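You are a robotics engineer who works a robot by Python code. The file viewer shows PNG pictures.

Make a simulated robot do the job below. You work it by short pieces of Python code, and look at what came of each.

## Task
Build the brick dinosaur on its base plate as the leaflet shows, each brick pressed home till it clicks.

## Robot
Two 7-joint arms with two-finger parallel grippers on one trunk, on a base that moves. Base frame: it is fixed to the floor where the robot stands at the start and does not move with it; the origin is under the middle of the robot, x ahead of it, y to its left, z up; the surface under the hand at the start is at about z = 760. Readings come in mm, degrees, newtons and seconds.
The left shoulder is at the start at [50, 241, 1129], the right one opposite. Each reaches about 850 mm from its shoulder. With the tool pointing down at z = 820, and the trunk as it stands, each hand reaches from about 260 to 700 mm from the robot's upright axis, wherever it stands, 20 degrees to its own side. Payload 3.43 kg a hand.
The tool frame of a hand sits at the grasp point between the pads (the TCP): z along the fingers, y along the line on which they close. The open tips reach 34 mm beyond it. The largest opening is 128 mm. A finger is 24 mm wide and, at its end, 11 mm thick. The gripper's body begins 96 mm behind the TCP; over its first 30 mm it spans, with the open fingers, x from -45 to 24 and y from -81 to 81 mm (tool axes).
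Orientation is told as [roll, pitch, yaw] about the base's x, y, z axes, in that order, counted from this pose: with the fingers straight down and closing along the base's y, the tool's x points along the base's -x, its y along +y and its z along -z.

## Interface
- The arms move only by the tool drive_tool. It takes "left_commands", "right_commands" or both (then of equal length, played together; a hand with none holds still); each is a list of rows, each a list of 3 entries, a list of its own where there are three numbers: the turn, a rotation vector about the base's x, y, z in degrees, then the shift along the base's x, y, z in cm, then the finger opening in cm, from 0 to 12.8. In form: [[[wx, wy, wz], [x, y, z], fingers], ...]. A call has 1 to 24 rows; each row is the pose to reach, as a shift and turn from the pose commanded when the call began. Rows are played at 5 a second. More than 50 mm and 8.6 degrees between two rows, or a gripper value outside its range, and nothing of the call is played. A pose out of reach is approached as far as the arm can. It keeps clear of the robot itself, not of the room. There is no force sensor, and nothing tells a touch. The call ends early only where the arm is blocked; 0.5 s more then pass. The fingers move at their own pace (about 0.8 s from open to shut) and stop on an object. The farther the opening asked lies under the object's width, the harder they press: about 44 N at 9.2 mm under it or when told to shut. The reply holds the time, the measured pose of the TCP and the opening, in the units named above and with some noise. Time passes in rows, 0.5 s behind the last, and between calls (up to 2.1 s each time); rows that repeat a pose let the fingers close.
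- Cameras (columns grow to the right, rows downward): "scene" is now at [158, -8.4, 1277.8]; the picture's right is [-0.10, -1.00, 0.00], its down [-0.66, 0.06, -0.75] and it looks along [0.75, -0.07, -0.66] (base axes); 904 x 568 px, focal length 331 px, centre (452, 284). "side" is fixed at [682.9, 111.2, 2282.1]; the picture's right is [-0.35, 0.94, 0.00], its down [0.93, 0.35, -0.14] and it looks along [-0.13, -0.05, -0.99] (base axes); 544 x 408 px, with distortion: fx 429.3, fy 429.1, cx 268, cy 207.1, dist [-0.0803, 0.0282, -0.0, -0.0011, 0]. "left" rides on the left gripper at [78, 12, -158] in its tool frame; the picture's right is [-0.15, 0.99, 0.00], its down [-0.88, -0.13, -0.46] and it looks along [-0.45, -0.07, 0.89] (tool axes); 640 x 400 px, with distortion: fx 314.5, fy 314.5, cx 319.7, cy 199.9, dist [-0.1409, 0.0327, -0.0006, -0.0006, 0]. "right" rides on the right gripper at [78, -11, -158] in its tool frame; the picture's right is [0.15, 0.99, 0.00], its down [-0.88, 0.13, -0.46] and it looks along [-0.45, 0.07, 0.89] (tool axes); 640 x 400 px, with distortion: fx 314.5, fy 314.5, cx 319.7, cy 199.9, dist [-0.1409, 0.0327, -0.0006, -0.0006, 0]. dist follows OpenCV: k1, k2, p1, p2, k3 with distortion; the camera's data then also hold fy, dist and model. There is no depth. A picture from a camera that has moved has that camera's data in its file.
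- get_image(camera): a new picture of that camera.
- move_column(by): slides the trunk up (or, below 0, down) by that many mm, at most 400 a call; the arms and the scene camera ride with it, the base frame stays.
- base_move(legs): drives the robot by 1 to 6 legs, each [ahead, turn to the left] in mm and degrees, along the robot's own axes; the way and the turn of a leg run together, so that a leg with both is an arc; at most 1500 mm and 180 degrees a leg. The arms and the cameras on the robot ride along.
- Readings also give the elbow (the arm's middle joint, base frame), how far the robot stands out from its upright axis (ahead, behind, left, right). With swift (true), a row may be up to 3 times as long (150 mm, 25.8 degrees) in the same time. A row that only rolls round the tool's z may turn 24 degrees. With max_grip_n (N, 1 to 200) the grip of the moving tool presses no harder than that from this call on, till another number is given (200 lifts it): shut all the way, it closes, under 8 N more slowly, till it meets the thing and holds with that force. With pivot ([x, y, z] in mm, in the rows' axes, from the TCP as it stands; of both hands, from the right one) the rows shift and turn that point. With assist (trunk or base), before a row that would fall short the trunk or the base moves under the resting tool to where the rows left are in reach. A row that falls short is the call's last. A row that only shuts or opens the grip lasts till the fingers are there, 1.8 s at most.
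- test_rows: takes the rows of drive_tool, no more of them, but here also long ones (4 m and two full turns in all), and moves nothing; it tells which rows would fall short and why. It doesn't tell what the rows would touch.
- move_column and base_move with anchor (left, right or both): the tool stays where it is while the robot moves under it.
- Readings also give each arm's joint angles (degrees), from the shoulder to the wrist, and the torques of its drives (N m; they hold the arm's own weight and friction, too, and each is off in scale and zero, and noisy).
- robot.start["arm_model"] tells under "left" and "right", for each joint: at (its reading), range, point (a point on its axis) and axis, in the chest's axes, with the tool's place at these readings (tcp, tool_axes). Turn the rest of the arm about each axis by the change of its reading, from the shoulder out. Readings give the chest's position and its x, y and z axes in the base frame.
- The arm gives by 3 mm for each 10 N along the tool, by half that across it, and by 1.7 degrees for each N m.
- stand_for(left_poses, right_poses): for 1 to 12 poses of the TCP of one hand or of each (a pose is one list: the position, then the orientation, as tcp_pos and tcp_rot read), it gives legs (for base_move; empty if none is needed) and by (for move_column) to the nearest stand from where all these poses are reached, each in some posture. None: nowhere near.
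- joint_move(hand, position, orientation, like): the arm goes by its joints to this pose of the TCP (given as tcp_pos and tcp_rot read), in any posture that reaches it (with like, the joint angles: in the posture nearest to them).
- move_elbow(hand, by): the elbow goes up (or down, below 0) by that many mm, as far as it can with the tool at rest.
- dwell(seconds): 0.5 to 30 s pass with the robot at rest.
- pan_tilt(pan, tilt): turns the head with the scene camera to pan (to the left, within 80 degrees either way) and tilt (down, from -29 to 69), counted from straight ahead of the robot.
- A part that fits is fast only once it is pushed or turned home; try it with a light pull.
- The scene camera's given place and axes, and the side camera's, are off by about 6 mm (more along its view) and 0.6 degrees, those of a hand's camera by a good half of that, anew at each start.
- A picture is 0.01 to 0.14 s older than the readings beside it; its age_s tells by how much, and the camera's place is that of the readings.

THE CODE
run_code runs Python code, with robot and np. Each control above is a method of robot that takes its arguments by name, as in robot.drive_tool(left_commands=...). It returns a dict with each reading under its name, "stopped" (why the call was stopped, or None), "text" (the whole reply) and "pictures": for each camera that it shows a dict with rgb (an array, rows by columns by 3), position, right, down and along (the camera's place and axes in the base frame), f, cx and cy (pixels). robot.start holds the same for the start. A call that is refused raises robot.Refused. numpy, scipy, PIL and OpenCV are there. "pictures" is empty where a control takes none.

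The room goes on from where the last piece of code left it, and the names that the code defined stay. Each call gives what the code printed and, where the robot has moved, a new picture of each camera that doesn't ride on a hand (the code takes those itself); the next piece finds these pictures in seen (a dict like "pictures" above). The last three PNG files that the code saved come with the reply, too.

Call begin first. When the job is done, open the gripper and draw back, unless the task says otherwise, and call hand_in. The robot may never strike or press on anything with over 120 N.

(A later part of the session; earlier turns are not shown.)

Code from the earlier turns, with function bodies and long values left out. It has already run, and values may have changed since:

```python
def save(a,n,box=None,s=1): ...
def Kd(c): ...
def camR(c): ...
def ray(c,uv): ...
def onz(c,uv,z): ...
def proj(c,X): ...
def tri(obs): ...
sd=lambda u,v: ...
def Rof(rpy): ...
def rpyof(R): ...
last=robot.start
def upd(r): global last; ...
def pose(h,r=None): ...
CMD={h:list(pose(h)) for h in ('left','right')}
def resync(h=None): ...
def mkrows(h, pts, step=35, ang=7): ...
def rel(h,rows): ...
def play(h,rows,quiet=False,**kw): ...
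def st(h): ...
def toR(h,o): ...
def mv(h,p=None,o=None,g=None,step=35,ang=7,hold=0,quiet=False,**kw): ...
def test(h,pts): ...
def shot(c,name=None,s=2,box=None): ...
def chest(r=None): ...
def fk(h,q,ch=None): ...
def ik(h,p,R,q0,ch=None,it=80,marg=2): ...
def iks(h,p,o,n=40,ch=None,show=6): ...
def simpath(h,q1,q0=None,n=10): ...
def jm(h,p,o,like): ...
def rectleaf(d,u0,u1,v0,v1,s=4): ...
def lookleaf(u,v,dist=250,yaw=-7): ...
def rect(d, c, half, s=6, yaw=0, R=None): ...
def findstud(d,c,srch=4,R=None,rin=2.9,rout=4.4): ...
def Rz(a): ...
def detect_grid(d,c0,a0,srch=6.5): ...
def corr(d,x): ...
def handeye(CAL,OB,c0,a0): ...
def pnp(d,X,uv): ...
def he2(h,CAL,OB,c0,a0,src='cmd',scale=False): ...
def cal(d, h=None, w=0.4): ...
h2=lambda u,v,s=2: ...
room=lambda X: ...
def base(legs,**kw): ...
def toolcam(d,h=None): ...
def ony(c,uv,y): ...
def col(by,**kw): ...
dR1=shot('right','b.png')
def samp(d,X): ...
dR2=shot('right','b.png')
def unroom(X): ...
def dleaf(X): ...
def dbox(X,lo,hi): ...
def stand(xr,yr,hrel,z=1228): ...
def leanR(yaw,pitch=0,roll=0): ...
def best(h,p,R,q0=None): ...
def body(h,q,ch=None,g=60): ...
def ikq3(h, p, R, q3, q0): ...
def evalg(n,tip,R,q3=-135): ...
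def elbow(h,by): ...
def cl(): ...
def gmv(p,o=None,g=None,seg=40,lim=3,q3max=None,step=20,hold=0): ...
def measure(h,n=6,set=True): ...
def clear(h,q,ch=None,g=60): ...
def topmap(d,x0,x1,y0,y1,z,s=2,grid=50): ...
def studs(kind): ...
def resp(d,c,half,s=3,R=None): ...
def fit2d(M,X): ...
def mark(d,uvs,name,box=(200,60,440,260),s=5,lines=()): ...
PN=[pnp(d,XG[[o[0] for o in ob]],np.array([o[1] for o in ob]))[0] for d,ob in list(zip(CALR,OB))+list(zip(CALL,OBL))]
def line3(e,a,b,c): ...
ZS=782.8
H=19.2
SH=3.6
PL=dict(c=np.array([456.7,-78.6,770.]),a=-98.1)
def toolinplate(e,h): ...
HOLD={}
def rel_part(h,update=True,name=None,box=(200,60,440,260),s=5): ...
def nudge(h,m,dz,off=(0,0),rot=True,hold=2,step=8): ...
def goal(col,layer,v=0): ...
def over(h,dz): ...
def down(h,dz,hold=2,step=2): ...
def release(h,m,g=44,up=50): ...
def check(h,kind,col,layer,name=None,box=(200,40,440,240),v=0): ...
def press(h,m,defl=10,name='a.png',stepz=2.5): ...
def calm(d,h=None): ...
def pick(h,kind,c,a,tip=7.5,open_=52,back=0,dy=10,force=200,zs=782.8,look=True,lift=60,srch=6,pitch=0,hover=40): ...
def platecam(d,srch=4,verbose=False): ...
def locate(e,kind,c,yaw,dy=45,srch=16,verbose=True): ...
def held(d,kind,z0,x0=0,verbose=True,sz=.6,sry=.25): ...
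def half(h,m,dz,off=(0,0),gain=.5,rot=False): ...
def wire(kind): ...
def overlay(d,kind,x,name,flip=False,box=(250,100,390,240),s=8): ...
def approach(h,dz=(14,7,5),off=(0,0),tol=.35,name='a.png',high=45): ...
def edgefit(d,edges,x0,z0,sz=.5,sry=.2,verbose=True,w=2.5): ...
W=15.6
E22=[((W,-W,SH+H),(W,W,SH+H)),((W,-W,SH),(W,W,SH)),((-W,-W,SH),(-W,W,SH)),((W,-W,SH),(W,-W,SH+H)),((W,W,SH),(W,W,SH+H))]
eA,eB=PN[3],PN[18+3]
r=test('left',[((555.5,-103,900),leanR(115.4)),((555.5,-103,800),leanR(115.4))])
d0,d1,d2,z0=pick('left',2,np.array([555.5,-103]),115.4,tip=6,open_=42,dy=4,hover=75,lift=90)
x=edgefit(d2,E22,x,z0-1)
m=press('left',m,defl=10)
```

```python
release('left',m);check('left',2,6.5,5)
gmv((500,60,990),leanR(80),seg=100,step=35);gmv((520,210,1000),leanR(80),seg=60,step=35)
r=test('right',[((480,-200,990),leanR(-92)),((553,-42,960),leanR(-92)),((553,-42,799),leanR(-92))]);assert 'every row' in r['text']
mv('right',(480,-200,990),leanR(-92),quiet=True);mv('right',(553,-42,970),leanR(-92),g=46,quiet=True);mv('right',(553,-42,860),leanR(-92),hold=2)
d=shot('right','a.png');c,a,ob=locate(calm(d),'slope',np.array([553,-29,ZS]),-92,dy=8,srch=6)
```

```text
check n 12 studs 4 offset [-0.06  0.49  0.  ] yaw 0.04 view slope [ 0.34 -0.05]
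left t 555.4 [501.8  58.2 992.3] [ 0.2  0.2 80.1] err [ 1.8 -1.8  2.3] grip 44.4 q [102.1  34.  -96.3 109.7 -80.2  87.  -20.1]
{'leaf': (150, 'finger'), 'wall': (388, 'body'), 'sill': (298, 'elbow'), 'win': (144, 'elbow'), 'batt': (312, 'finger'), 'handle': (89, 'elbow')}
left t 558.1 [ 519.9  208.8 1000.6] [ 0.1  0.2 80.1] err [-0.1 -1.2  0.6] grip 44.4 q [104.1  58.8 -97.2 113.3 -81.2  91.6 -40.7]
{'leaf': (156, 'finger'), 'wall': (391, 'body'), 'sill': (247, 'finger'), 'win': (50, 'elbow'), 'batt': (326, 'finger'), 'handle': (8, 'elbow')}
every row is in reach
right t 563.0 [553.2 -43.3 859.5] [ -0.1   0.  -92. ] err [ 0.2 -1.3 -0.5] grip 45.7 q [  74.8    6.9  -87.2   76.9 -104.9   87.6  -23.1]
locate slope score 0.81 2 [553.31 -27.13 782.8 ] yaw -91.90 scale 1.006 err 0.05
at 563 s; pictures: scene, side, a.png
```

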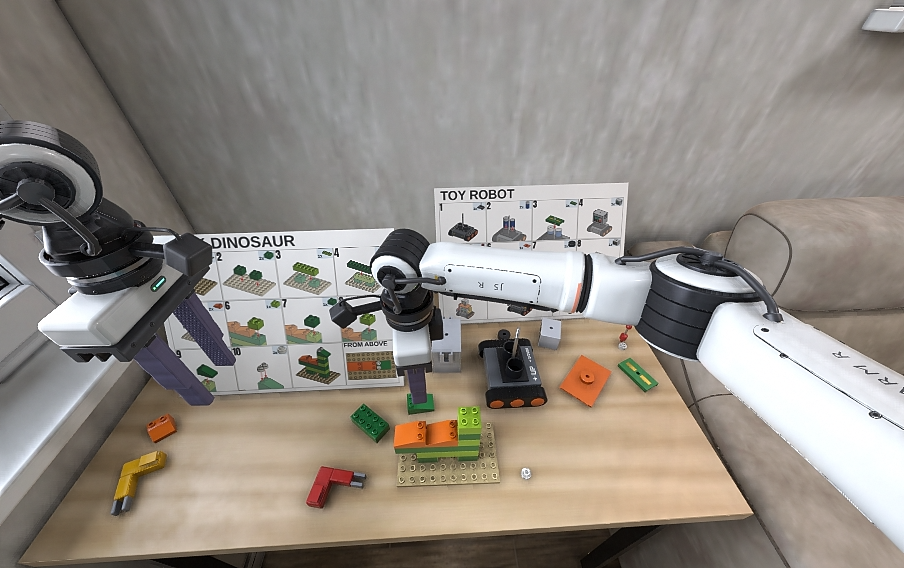

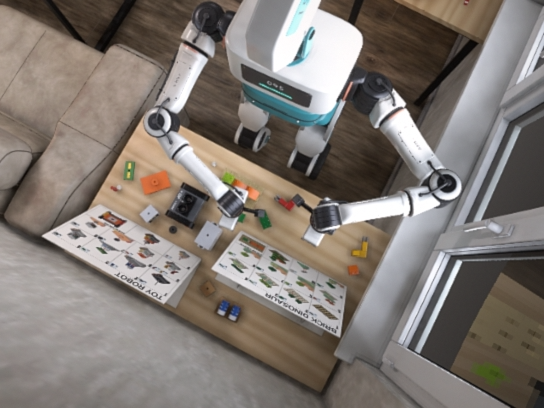

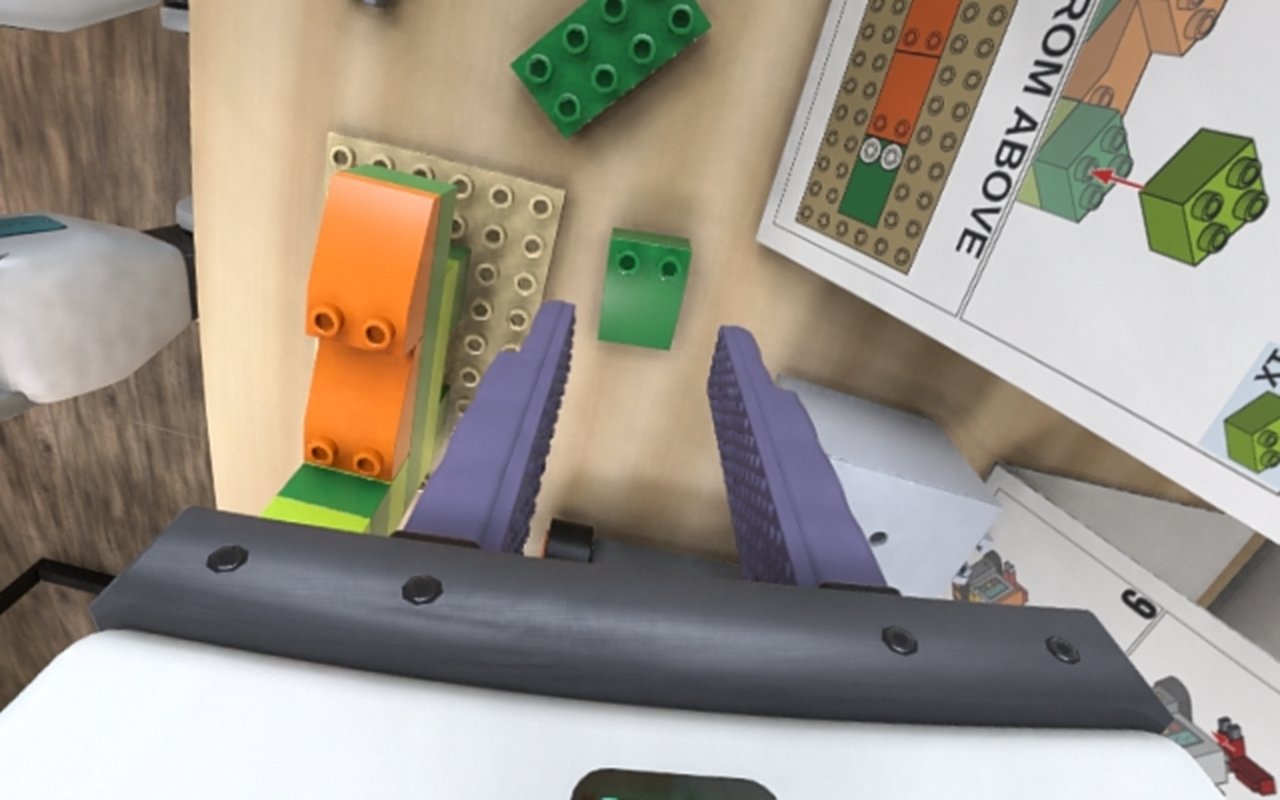

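```python
d0,d1,d2,z0=pick('right','slope',c,a,tip=5,open_=44,back=-9,dy=3,lift=170);print(z0)
e=platecam(d1);pt,Rt=toolinplate(e,'right');zp=pt[2]-12.8;print('n',e['n'],'z0 by plate',zp,rpyof(Rt))
zz=(zp*2+z0-.6)/3
x,uv=held(d2,'slope',zz,9,sz=.3)
ESL=[((7.6,-W,SH+H),(7.6,W,SH+H)),((7.6,-W,SH),(7.6,W,SH)),((7.6,-W,SH),(7.6,-W,SH+H)),((7.6,W,SH),(7.6,W,SH+H))]
x2=edgefit(d2,ESL,x,zz,sz=.3);x=(x+x2)/2;overlay(d2,'slope',x,'b.png')
HOLD['right']=dict(kind='slope',z0=x[2],x0=x[0],rel=0,goal=goal(6,6),fixed=x)
p,R=over('right',50);mv('right',np.r_[p[:2],CMD['right'][0][2]]+Rz(PL['a'])@[-35,0,0],R,hold=2);check('right',2,6.5,5,'c.png',(200,100,440,300))
m=approach('right',dz=(16,8,5.3),tol=.45)
```

```text
locate slope score 0.79 2 [552.98 -26.7  782.8 ] yaw -91.95 scale 1.008 err 0.06
at [ 0.12  0.8  -0.7 ] [ 1.09 -1.88 -1.1 ] [-0.58 -2.08 -0.2 ] [ 0.58 -0.98 -0.35]
right t 567.8 [552.8 -34.8 798.5] [ -0.2   0.  -91.9] err [ 0.31 -0.45 -0.8 ] grip 30.2 q [  69.8    3.9  -90.7   70.4 -108.3   81.7  -25.1]
15.733333333333348
n 18 z0 by plate 15.353174718283451 [-0.43 -0.1   6.68]
held 2 2 [ 8.4   0.07 15.31 -0.04 -0.    0.58] rms px 0.08 planar [ 8.41  0.07 15.28] 0.99
edgefit [ 8.22  0.2  15.23 -0.    0.2   0.11] res [ 0.2  0.2  0.2 -0.1 -0.3 -0.2  0.  -0. ]
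right t 572.1 [456.1 -75.4 967. ] [  0.   -0.1 -98.5] err [-2.39 -1.17 -2.3 ] grip 30.2 q [ 81.8  18.2 -80.  107.5 -95.2  99.5   1.7]
Traceback (most recent call last):
  File "code82", line 9, in <module>
    p,R=over('right',50);mv('right',np.r_[p[:2],CMD['right'][0][2]]+Rz(PL['a'])@[-35,0,0],R,hold=2);check('right',2,6.5,5,'c.png',(200,100,440,300))
                                                                                                    ~~~~~^^^^^^^^^^^^^^^^^^^^^^^^^^^^^^^^^^^^^^^^^^^
  File "code56", line 7, in check
    c,a,ob=locate(e,kind,c0,0,dy=3,srch=3,verbose=False)
           ~~~~~~^^^^^^^^^^^^^^^^^^^^^^^^^^^^^^^^^^^^^^^
  File "code63", line 14, in locate
    Xs=np.array([F[i][0] for i in ok]);c,a,sc,er=fit2d(M[ok],Xs)
                                                 ~~~~~^^^^^^^^^^
  File "code50", line 15, in fit2d
    mc,xc=M.mean(0),X.mean(0);A=(M-mc)[:,:2];B=(X-xc)[:,:2]
                                               ~~~~~~^^^^^^
IndexError: too many indices for array: array is 1-dimensional, but 2 were indexed
at 572 s; pictures: scene, side, b.png
```

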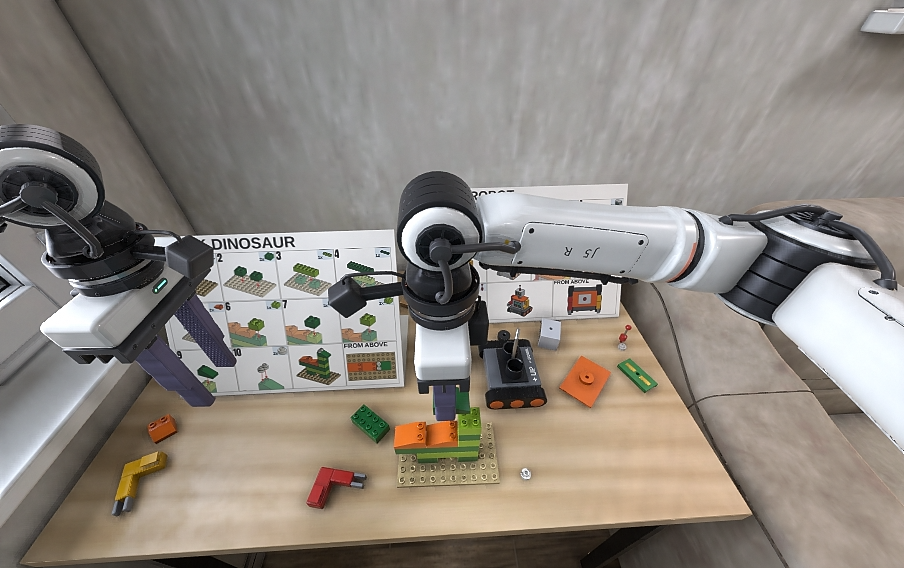

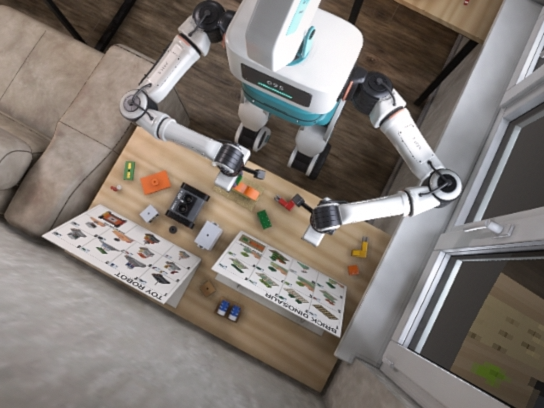

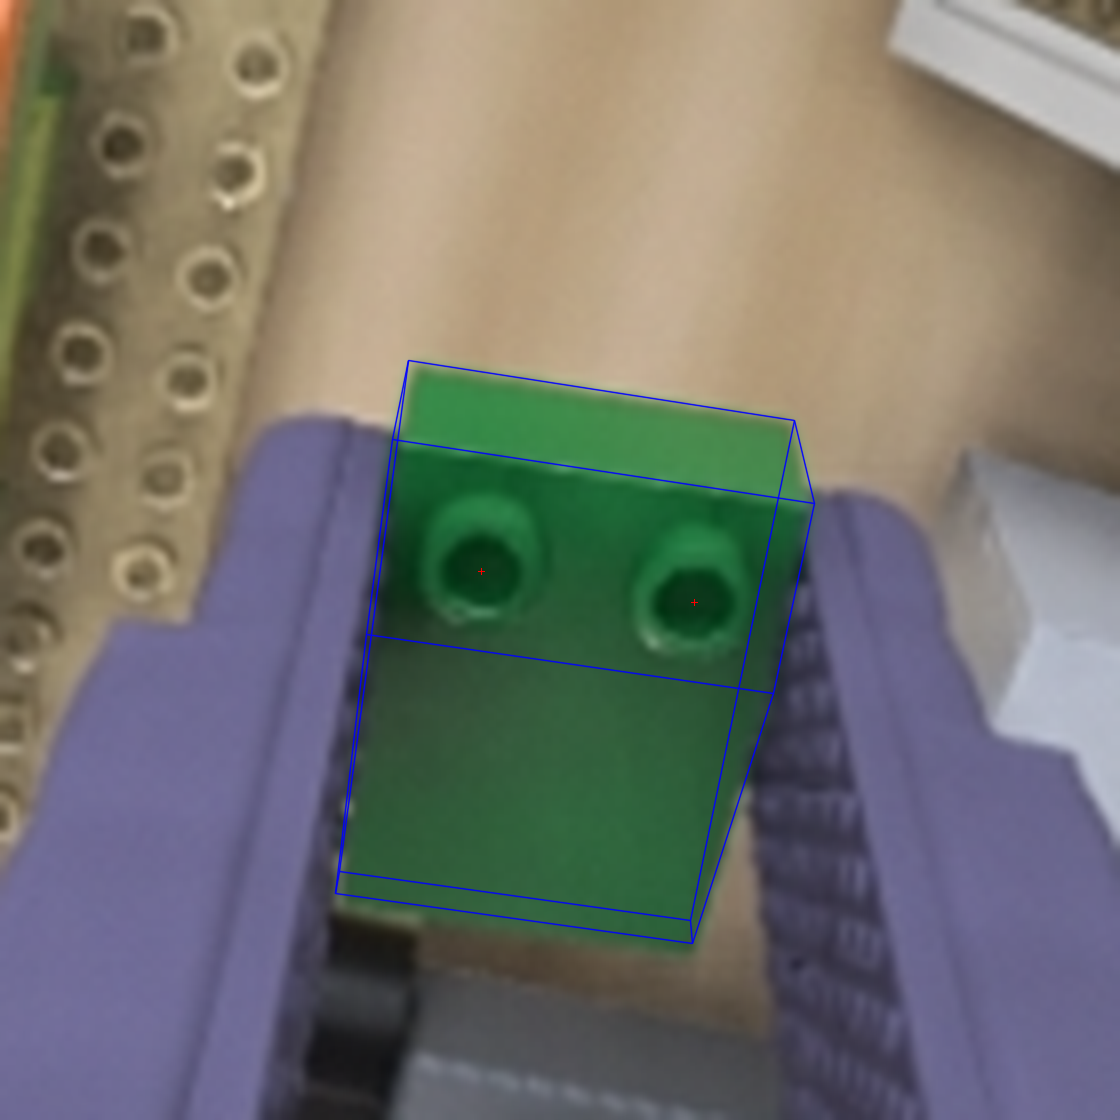

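```python
p,R=over('right',35);mv('right',p+Rz(PL['a'])@[30,0,0]+[0,0,15],R,quiet=True);mv('right',p+Rz(PL['a'])@[30,0,0],R,hold=2);check('right',2,6.5,5,'c.png',(200,40,440,240))
m=approach('right',dz=(16,8,5.3),tol=.45)
```

```text
right t 573.5 [ 447.9 -140.   952.4] [  0.   -0.1 -98.4] err [-0.81 -1.51 -2.27] grip 30.2 q [ 79.5  30.6 -79.8 115.9 -96.1  98.3  -2.5]
check n 26 studs 4 offset [-0.26  0.33  0.  ] yaw -0.04 view slope [-0.22 -0.06]
n 26 rms 0.11 | bottom err [ 1.56 -0.64 13.85] rot [-0.13  0.02 -0.21] | hand [ 8.31  0.14 15.27 -0.02  0.1   0.34] | tcp z 933.53 cmd 935.67 meas 934.4 | plate [459.15 -75.45] -98.78
n 27 rms 0.15 | bottom err [ 0.11 -0.73  8.11] rot [-0.13  0.1  -0.21] | hand [ 8.31  0.14 15.27 -0.02  0.1   0.34] | tcp z 927.79 cmd 929.82 meas 927.6 | plate [459.79 -75.43] -98.58
n 25 rms 0.13 | bottom err [-0.03 -0.02  5.87] rot [-0.01  0.04 -0.22] | hand [ 8.31  0.14 15.27 -0.02  0.1   0.34] | tcp z 925.55 cmd 927.02 meas 926.1 | plate [459.52 -75.45] -98.42
at 577 s; pictures: scene, side, c.png, a.png
```

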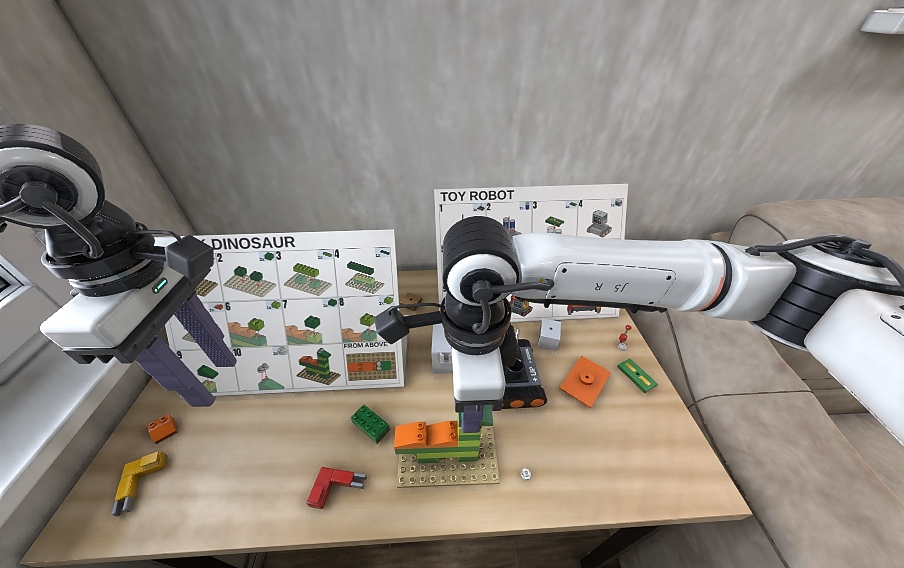

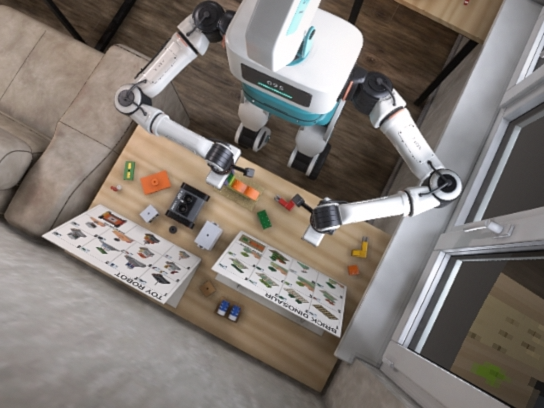

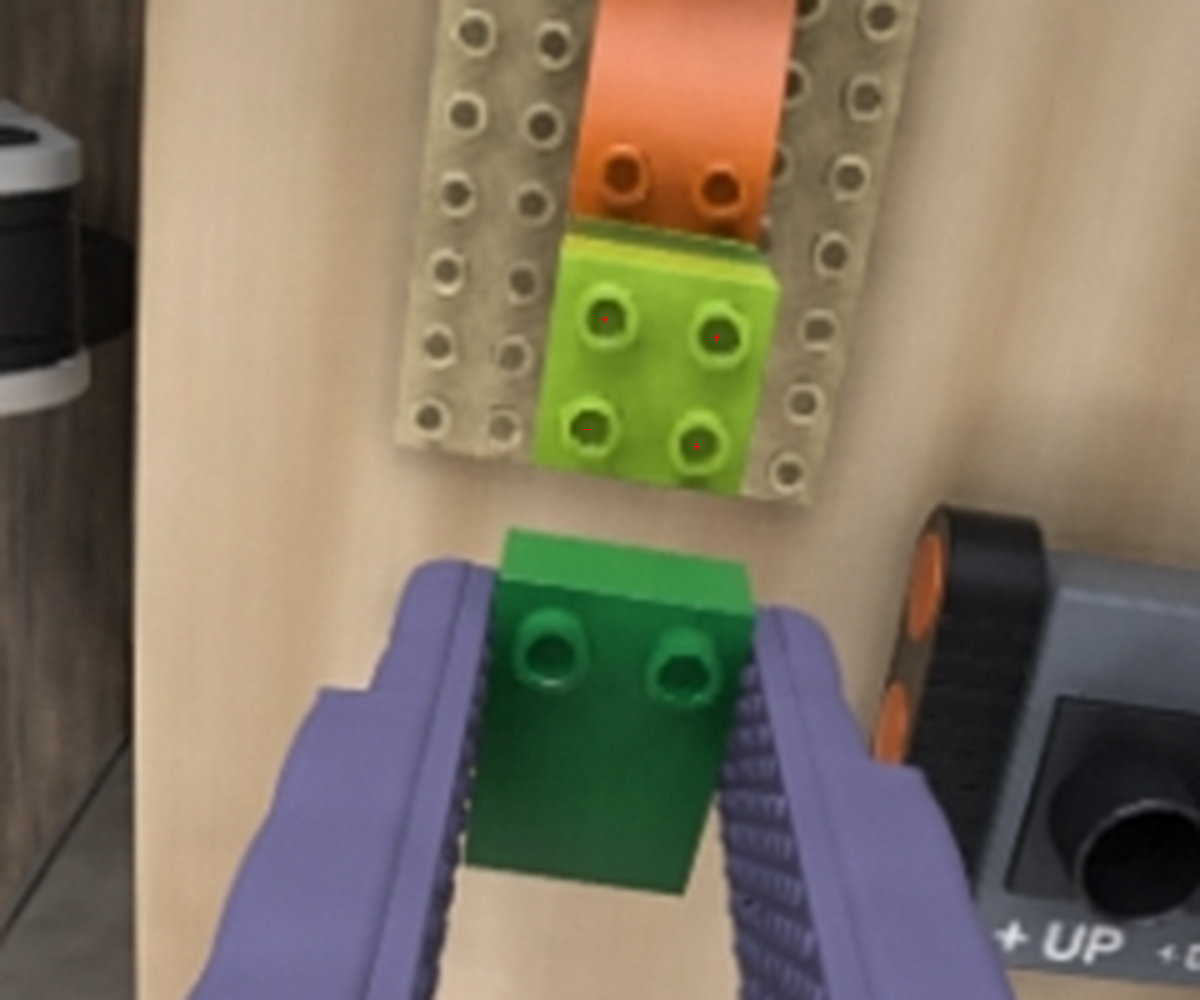

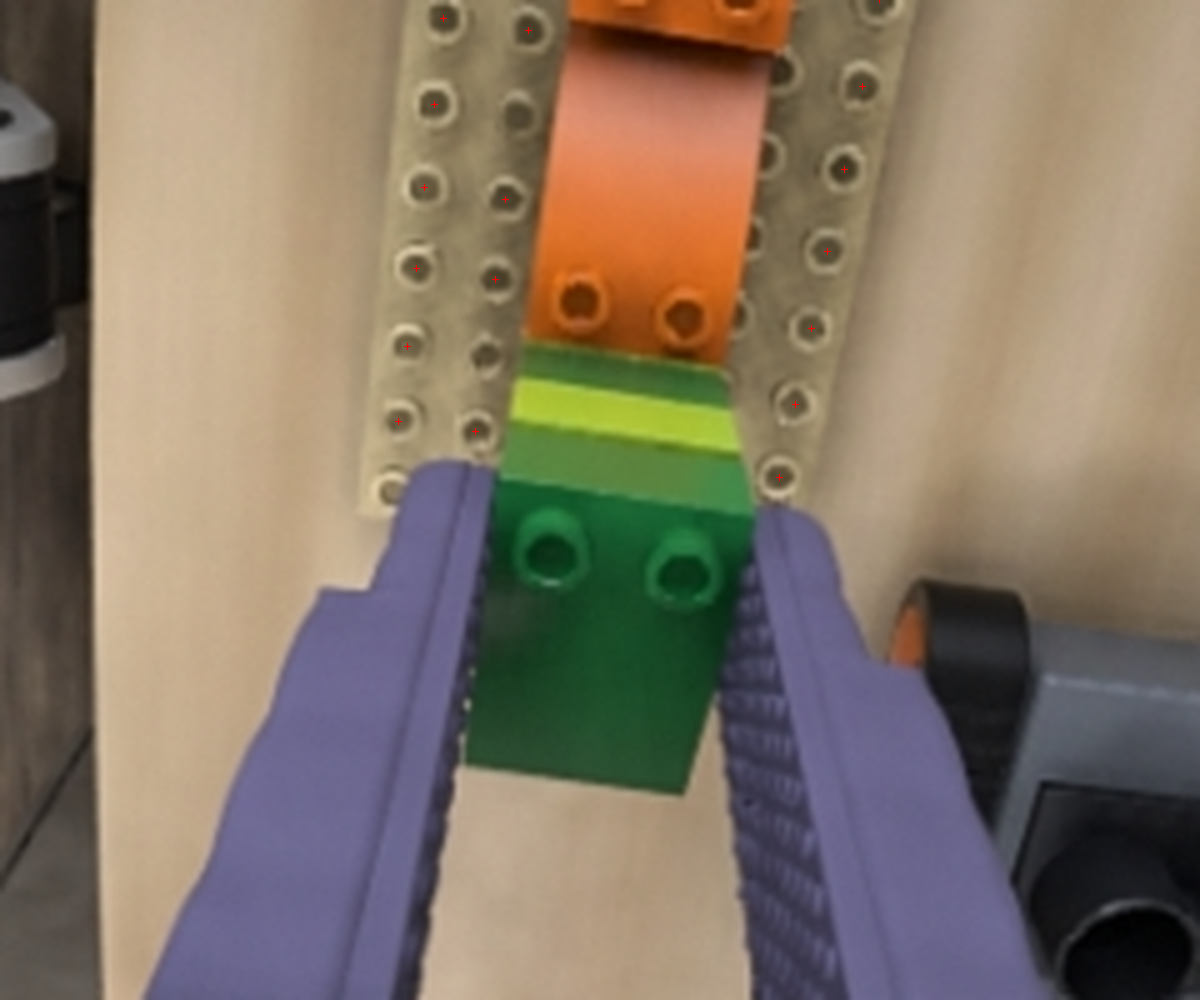

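```python
half('right',m,4.4,(-.15,.3),gain=.8);m=rel_part('right')
if np.abs(m['err'][:2]-[-.15,.3]).max()>.55: half('right',m,4.4,(-.15,.3),gain=.55);m=rel_part('right')
if np.abs(m['err'][:2]-[-.15,.3]).max()<.7: m=press('right',m,defl=10)
```

```text
n 26 rms 0.14 | bottom err [-1.3   0.88  4.32] rot [-0.26 -0.04 -0.24] | hand [ 8.31  0.14 15.27 -0.02  0.1   0.34] | tcp z 924.01 cmd 925.55 meas 925.0 | plate [458.68 -76.51] -98.40
n 27 rms 0.12 | bottom err [0.1  0.65 4.34] rot [-0.11  0.09 -0.3 ] | hand [ 8.31  0.14 15.27 -0.02  0.1   0.34] | tcp z 924.01 cmd 925.64 meas 925.2 | plate [458.7  -75.74] -98.34
n 23 rms 0.12 | bottom err [0.34 0.41 3.47] rot [-0.16  0.14 -0.38] | hand [ 8.31  0.14 15.27 -0.02  0.1   0.34] | tcp z 923.13 cmd 923.14 meas 923.1 | plate [458.93 -75.53] -98.26
n 25 rms 0.14 | bottom err [-0.06  0.21  3.03] rot [ 0.05 -0.2  -0.33] | hand [ 8.31  0.14 15.27 -0.02  0.1   0.34] | tcp z 922.74 cmd 920.64 meas 922.6 | plate [459.1  -75.98] -98.31
n 25 rms 0.12 | bottom err [-0.04  0.47  0.29] rot [-0.06 -0.09 -0.34] | hand [ 8.31  0.14 15.27 -0.02  0.1   0.34] | tcp z 919.99 cmd 918.14 meas 919.6 | plate [458.83 -75.91] -98.30
n 26 rms 0.15 | bottom err [-0.07  0.27  0.1 ] rot [-0.   -0.12 -0.32] | hand [ 8.31  0.14 15.27 -0.02  0.1   0.34] | tcp z 919.81 cmd 915.64 meas 919.4 | plate [459.04 -75.97] -98.32
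n 26 rms 0.14 | bottom err [-0.11  0.35  0.1 ] rot [-0.03 -0.14 -0.33] | hand [ 8.31  0.14 15.27 -0.02  0.1   0.34] | tcp z 919.80 cmd 913.14 meas 919.3 | plate [458.95 -76.  ] -98.31
n 24 rms 0.11 | bottom err [-0.05  0.36  0.06] rot [-0.22 -0.11 -0.34] | hand [ 8.31  0.14 15.27 -0.02  0.1   0.34] | tcp z 919.76 cmd 911.23 meas 919.3 | plate [458.93 -75.94] -98.30
deflection 10.2 [ 3.92 -1.38 -0.09 -0.51 -0.31 -0.78 -0.01]
at 584 s; pictures: scene, side, a.png
```

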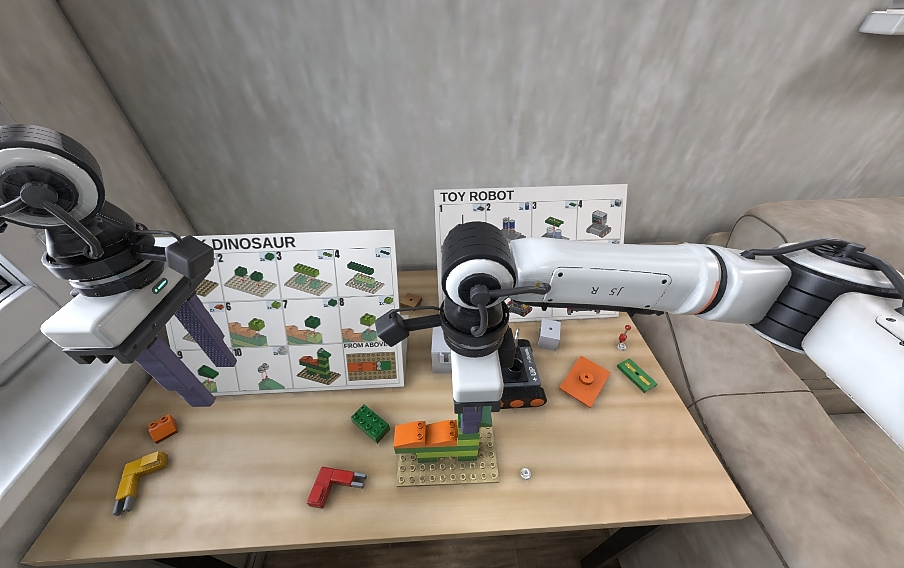

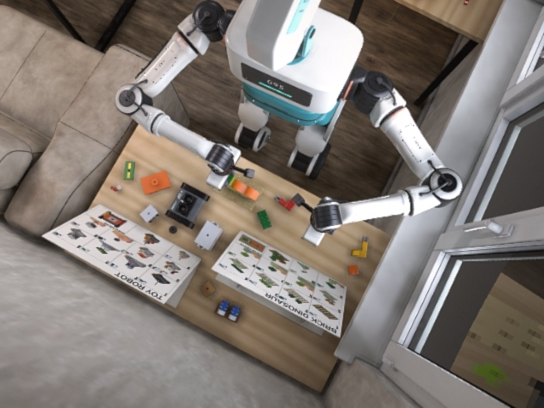

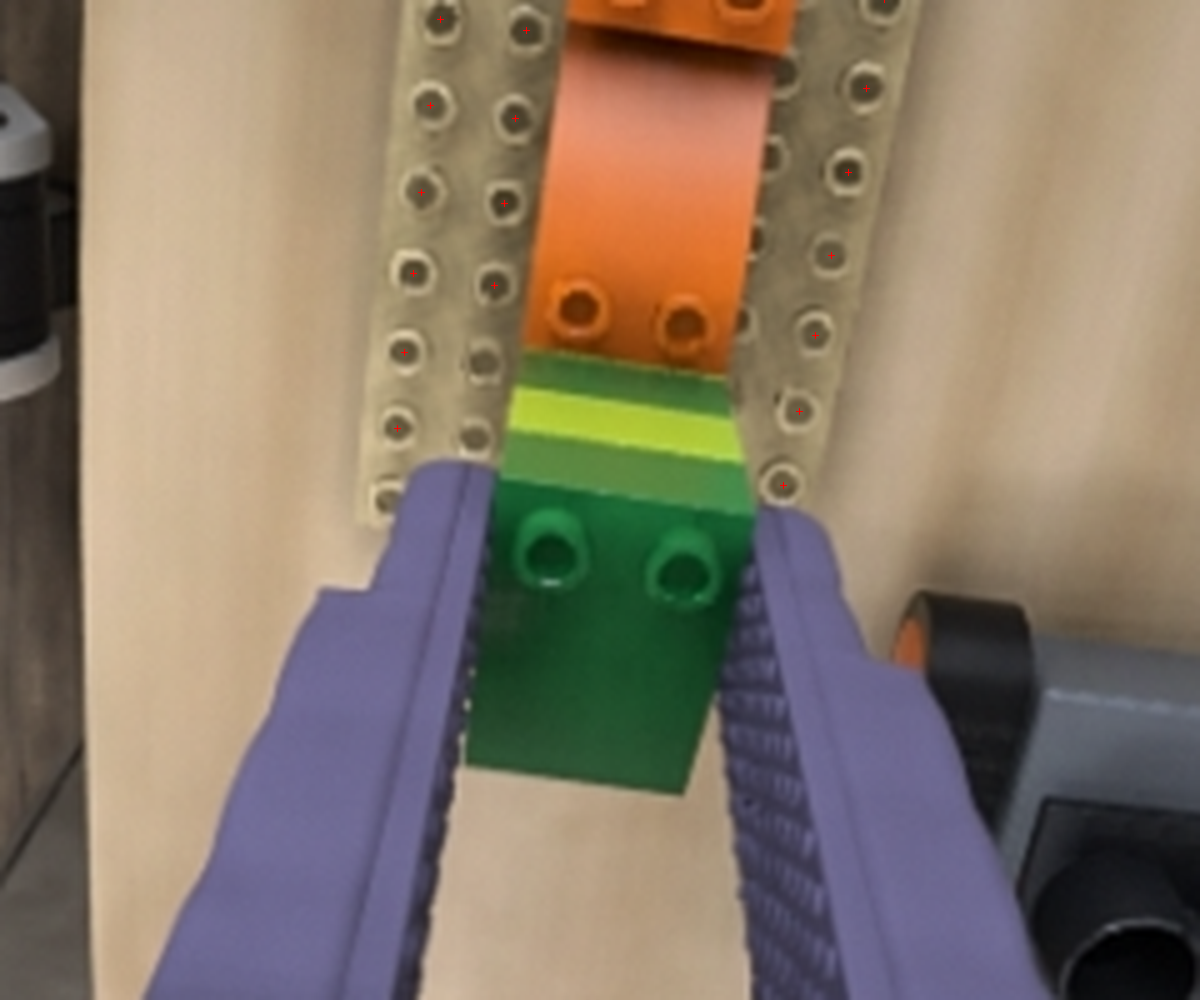

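```python
release('right',m);check('right','slope',6,6,'c.png')
mv('right',(420,-195,975),leanR(-50),quiet=True);mv('right',(402,-195,960),leanR(-8),g=34,quiet=True)
r=test('right',[((402,-195,795),leanR(-8))]);print(np.array(last['right_joint angles']))
# body clearance to the head (top 905, snout end about y=-141)
print(PL, PL['c']+Rz(PL['a'])@[64,-16,0])
```

```text
check n 29 studs 2 offset [-0.2   0.01  0.  ] yaw -0.60 view slope [-0.32 -0.06]
every row is in reach
[ 81.3  44.3 -79.5 129.5 -92.3  97.1 -92.8]
{'c': array([458.7 , -75.74, 770.  ]), 'a': np.float64(-98.33655778005232)} [ 433.59 -136.74  770.  ]
at 591 s; pictures: scene, side, c.png
```

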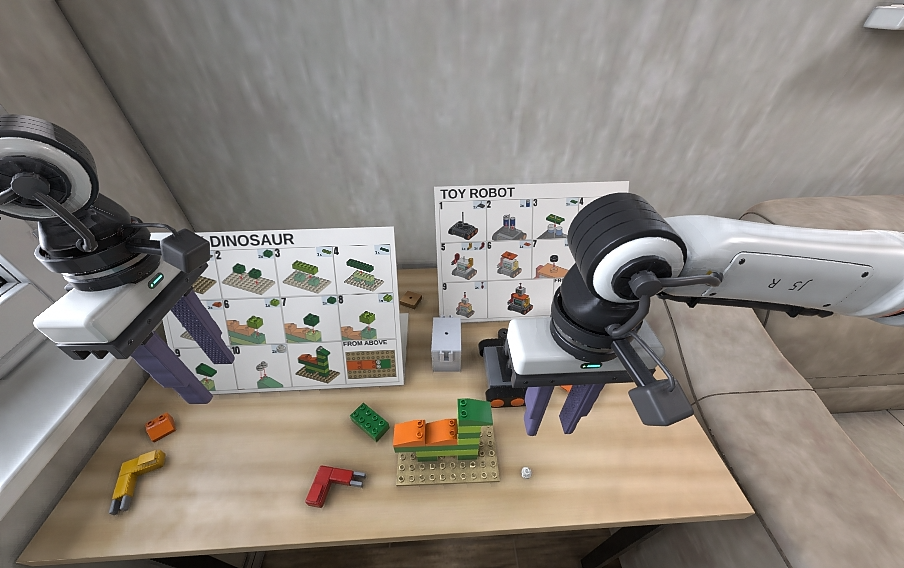

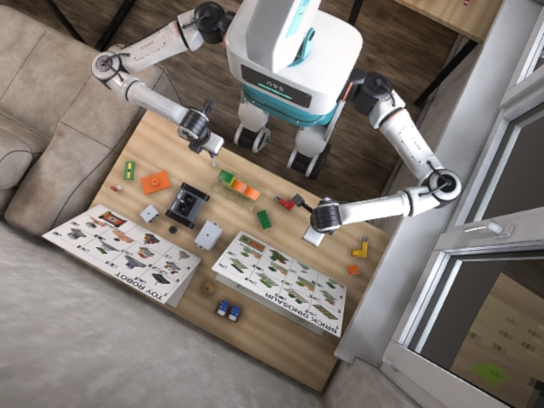

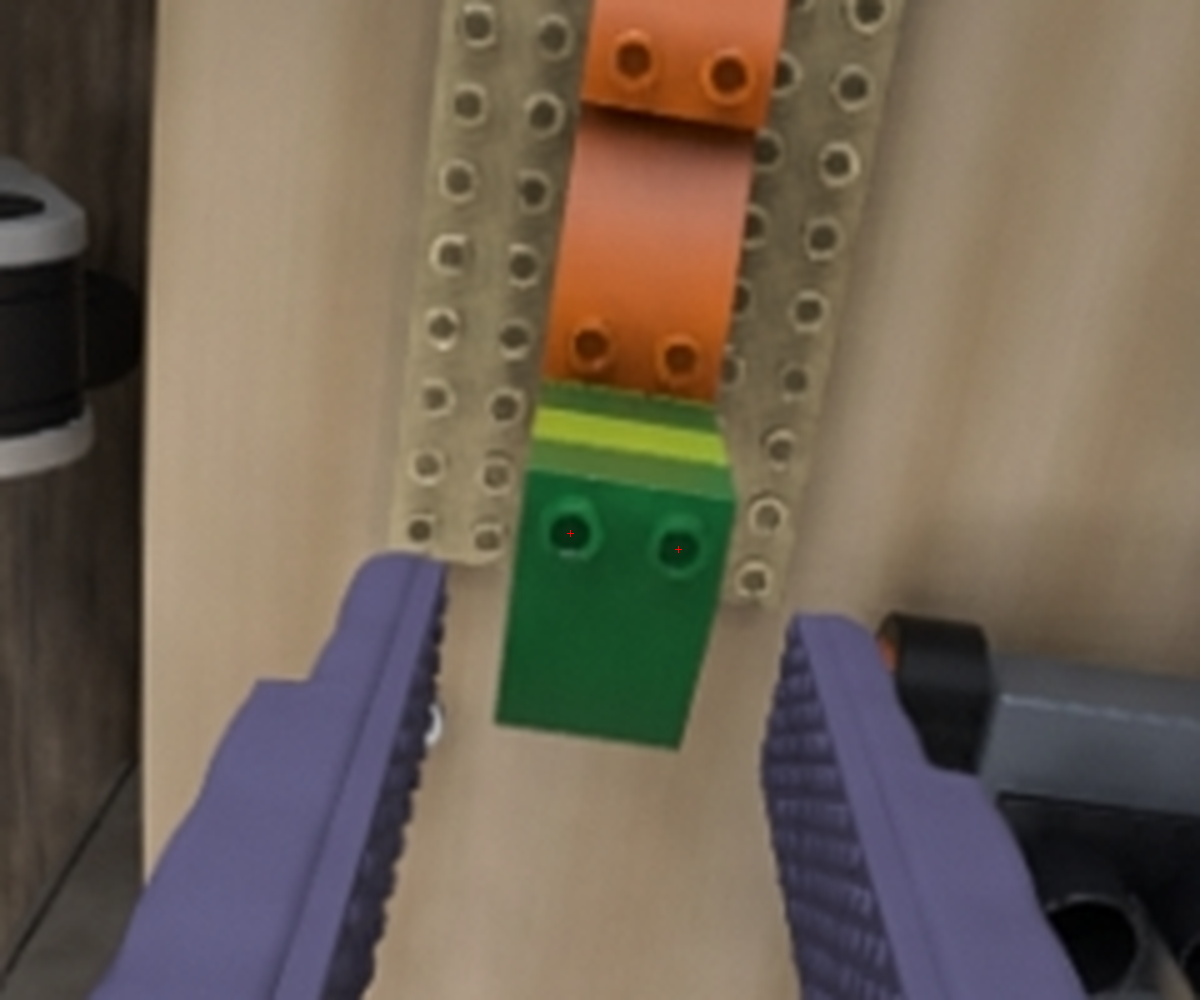

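```python
mv('right',(405,-195,960),leanR(-120),quiet=True)
d0,d1,d2,z0=pick('right','eye',np.array([405.,-194]),-120,tip=1.5,open_=32,back=0,dy=0,zs=770,force=25,lift=60);print(z0)
e=platecam(d1);pt,Rt=toolinplate(e,'right');zp=pt[2];print('n',e['n'],'z0 by plate',zp,rpyof(Rt))
for d in (d0,d1,d2): print(findstud(toolcam(d),np.array([0,0,zp]),4))
def eyeov(d,x,name,box=(290,140,350,200),s=16):
    tc=toolcam(d);L=[];t=np.radians(np.arange(0,361,15))
    for r_,dz in((2.9,0),(4.8,0),(7.7,SH),(7.7,SH+6.4)):
        uv=proj(tc,np.c_[x[0]+r_*np.cos(t),x[1]+r_*np.sin(t),np.full_like(t,x[2]+dz)]);L+=[(uv[i],uv[i+1],(255,0,0) if dz==0 else (0,0,255)) for i in range(0,len(t)-1,2)]
    mark(d,[],name,box,s,L)
f=findstud(toolcam(d0),np.array([0,0,zp]),4)[0];eyeov(d0,f,'a.png');eyeov(d2,np.array([f[0],.2,zp]),'b.png')
```

```text
locate eye score 0.83 1 [ 404.22 -193.09  770.  ] yaw -120.00 scale 1.000 err 0.00
at [-0.22 -0.41  0.3 ] [ 1.3 -1.4 -2. ] [ 1.48  0.29 -1.5 ] [-0.33  0.34 -1.75]
right t 600.3 [ 404.  -193.6  795.7] [   0.    -0.1 -120. ] err [ 0.06 -0.18 -1.47] grip 14.9 q [  60.4   42.4  -90.4  119.6 -119.2   83.4   14. ]
25.699999999999932
n 6 z0 by plate 25.91325534035147 [  0.01  -0.11 -21.53]
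(array([ 1.07, -0.47, 25.91]), array([320.26, 176.75]), np.float32(0.8122409))
(array([ 1.17, -0.08, 25.91]), array([320.89, 176.71]), np.float32(0.5495982))
(array([-2.2 , -1.77, 25.91]), array([317.48, 181.12]), np.float32(0.29317346))
at 602 s; pictures: scene, side, a.png, b.png
```

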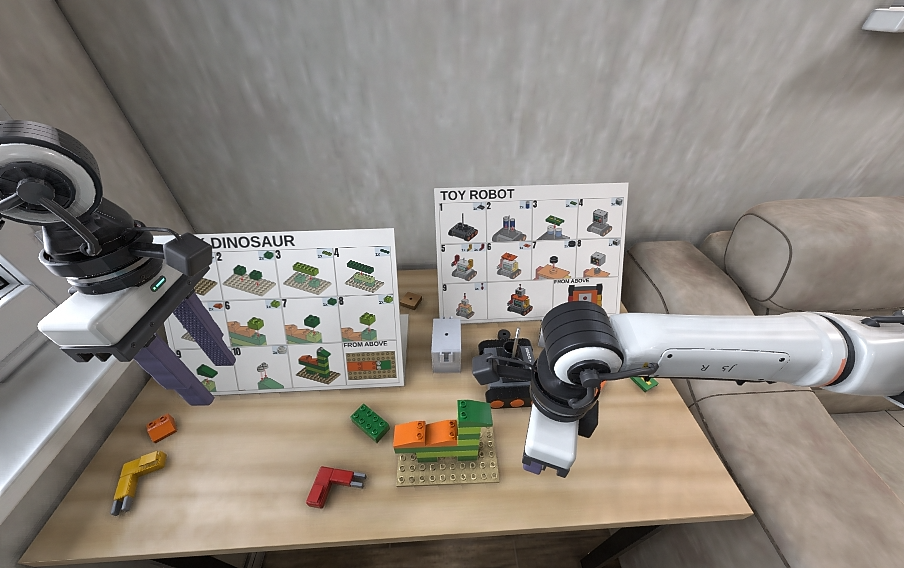

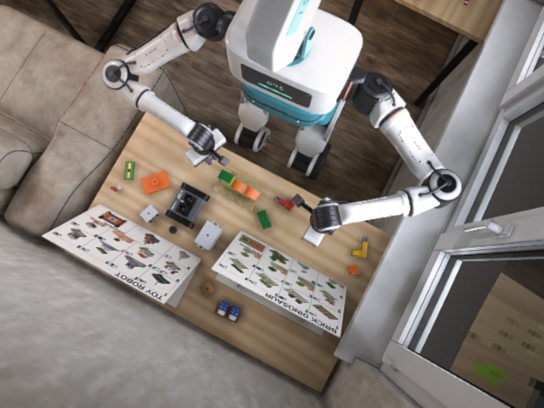

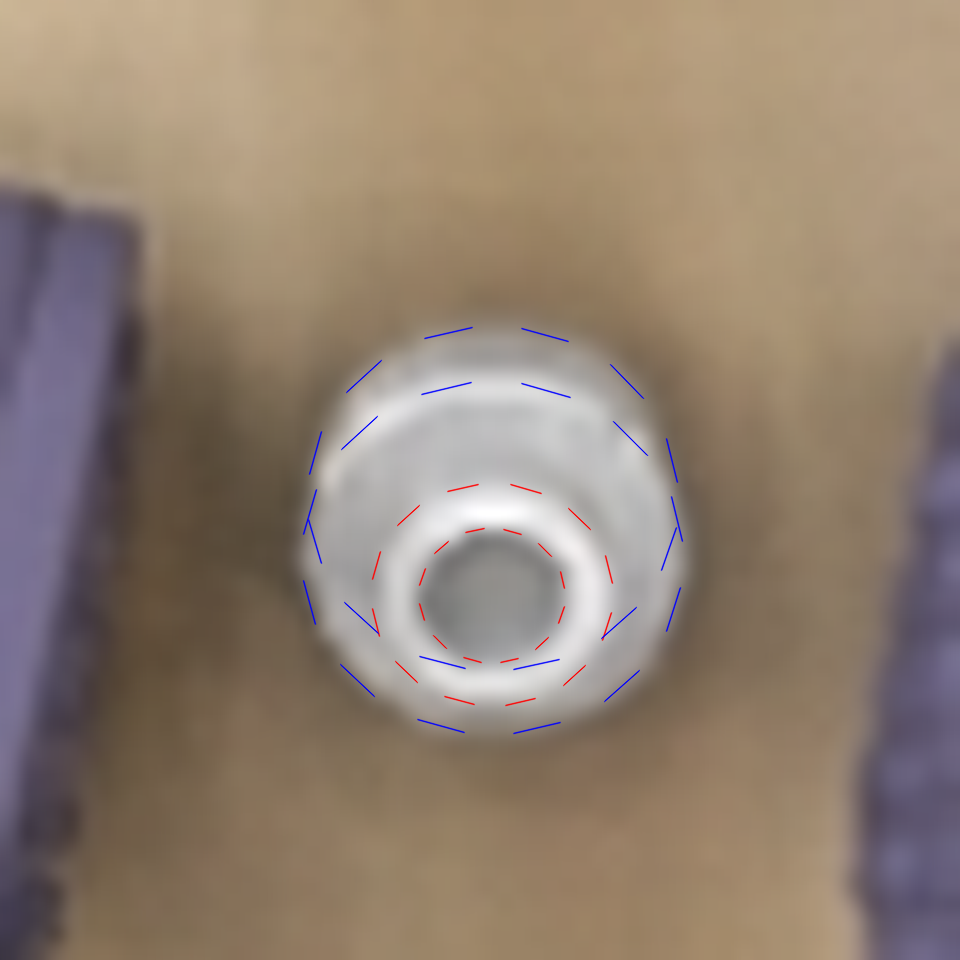

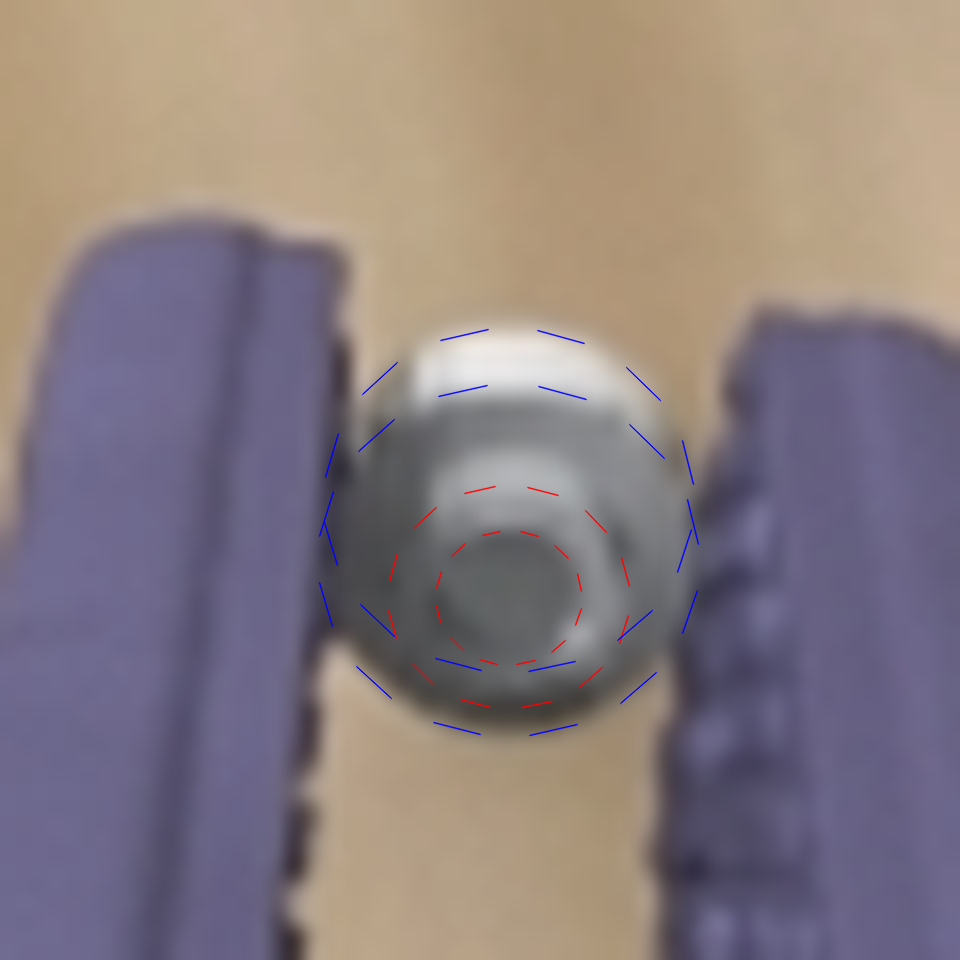

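```python
xe=np.array([1.1,.15,25.6,0,0,0])
HOLD['right']=dict(kind='eye',z0=xe[2],x0=xe[0],rel=90,goal=goal(6,7,8),fixed=xe,H=6.4)
mv('right',(405,-195,985),step=20,quiet=True);mv('right',(420,-170,985),leanR(-8.3),quiet=True)
m=approach('right',dz=(22,12),tol=.8,high=45)
def headstuds(m):
    out=[]
    for v in(-8,8):
        c0=np.array([24,v,7*H]);f=findstud(m['e'],c0,2.5);out.append(None if f[0] is None else ((f[0]-c0)[:2].round(2),round(float(f[2]),2)))
    print('head studs',out)
headstuds(m)
```

```text
n 25 rms 0.12 | bottom err [ 0.4  -0.69 19.4 ] rot [ 0.21 -0.35 -0.05] | hand [ 1.1   0.15 25.6   0.    0.    0.  ] | tcp z 955.81 cmd 958.40 meas 956.0 | plate [459.44 -75.31] -98.28
n 21 rms 0.10 | bottom err [-0.58 -0.45 11.9 ] rot [0.26 0.27 0.49] | hand [ 1.1   0.15 25.6   0.    0.    0.  ] | tcp z 948.30 cmd 950.99 meas 948.2 | plate [460.02 -75.9 ] -98.77
head studs [(array([-0.16, -0.38]), 0.76), None]
at 610 s; pictures: scene, side, a.png
```

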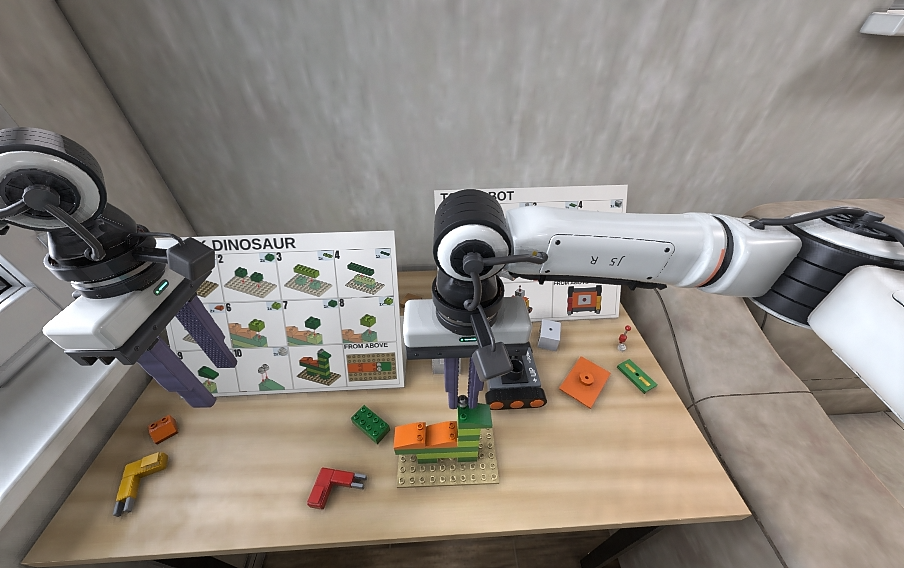

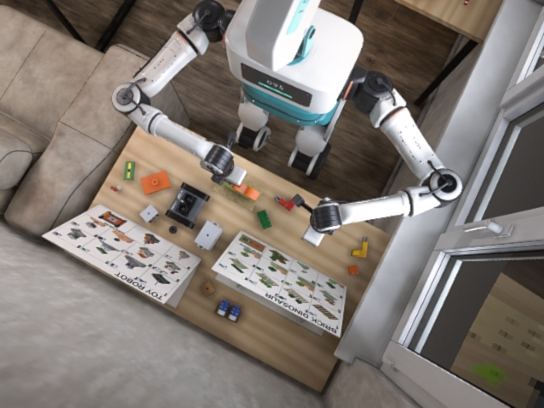

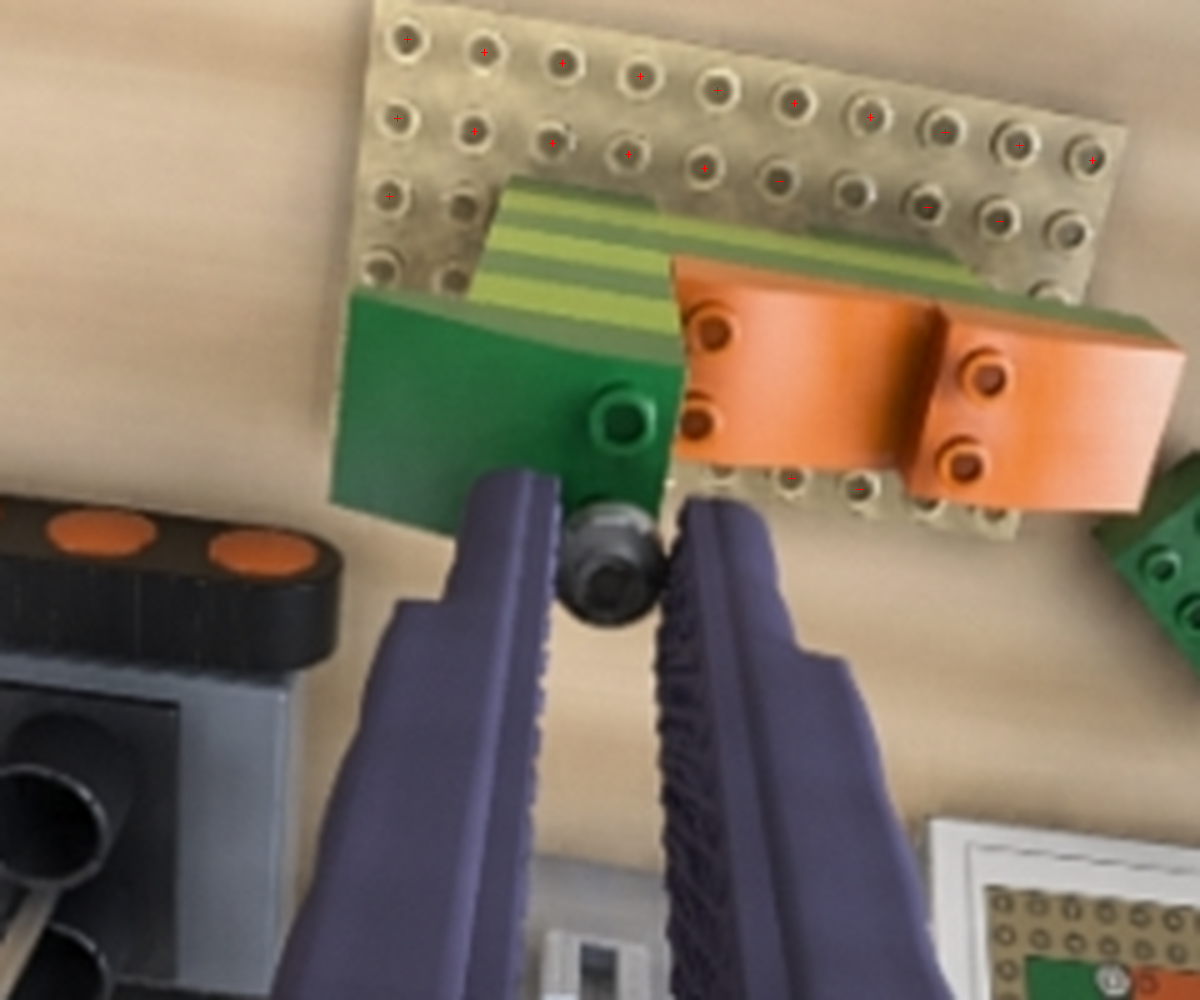

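```python
m=rel_part('right',name='a.png');headstuds(m)
off=np.array([-.1,-.2])
half('right',m,7,off,gain=.7);m=rel_part('right',name='b.png');headstuds(m)
```

```text
n 21 rms 0.10 | bottom err [-0.57 -0.42 11.88] rot [0.26 0.28 0.5 ] | hand [ 1.1   0.15 25.6   0.    0.    0.  ] | tcp z 948.28 cmd 950.99 meas 948.2 | plate [459.99 -75.89] -98.78
head studs [(array([-0.15, -0.36]), 0.76), None]
n 23 rms 0.10 | bottom err [-0.45 -0.22  7.57] rot [0.17 0.28 0.44] | hand [ 1.1   0.15 25.6   0.    0.    0.  ] | tcp z 943.97 cmd 946.11 meas 944.7 | plate [459.89 -76.1 ] -98.72
head studs [(array([-0.2 , -0.31]), 0.77), None]
at 611 s; pictures: scene, side, a.png, b.png
```

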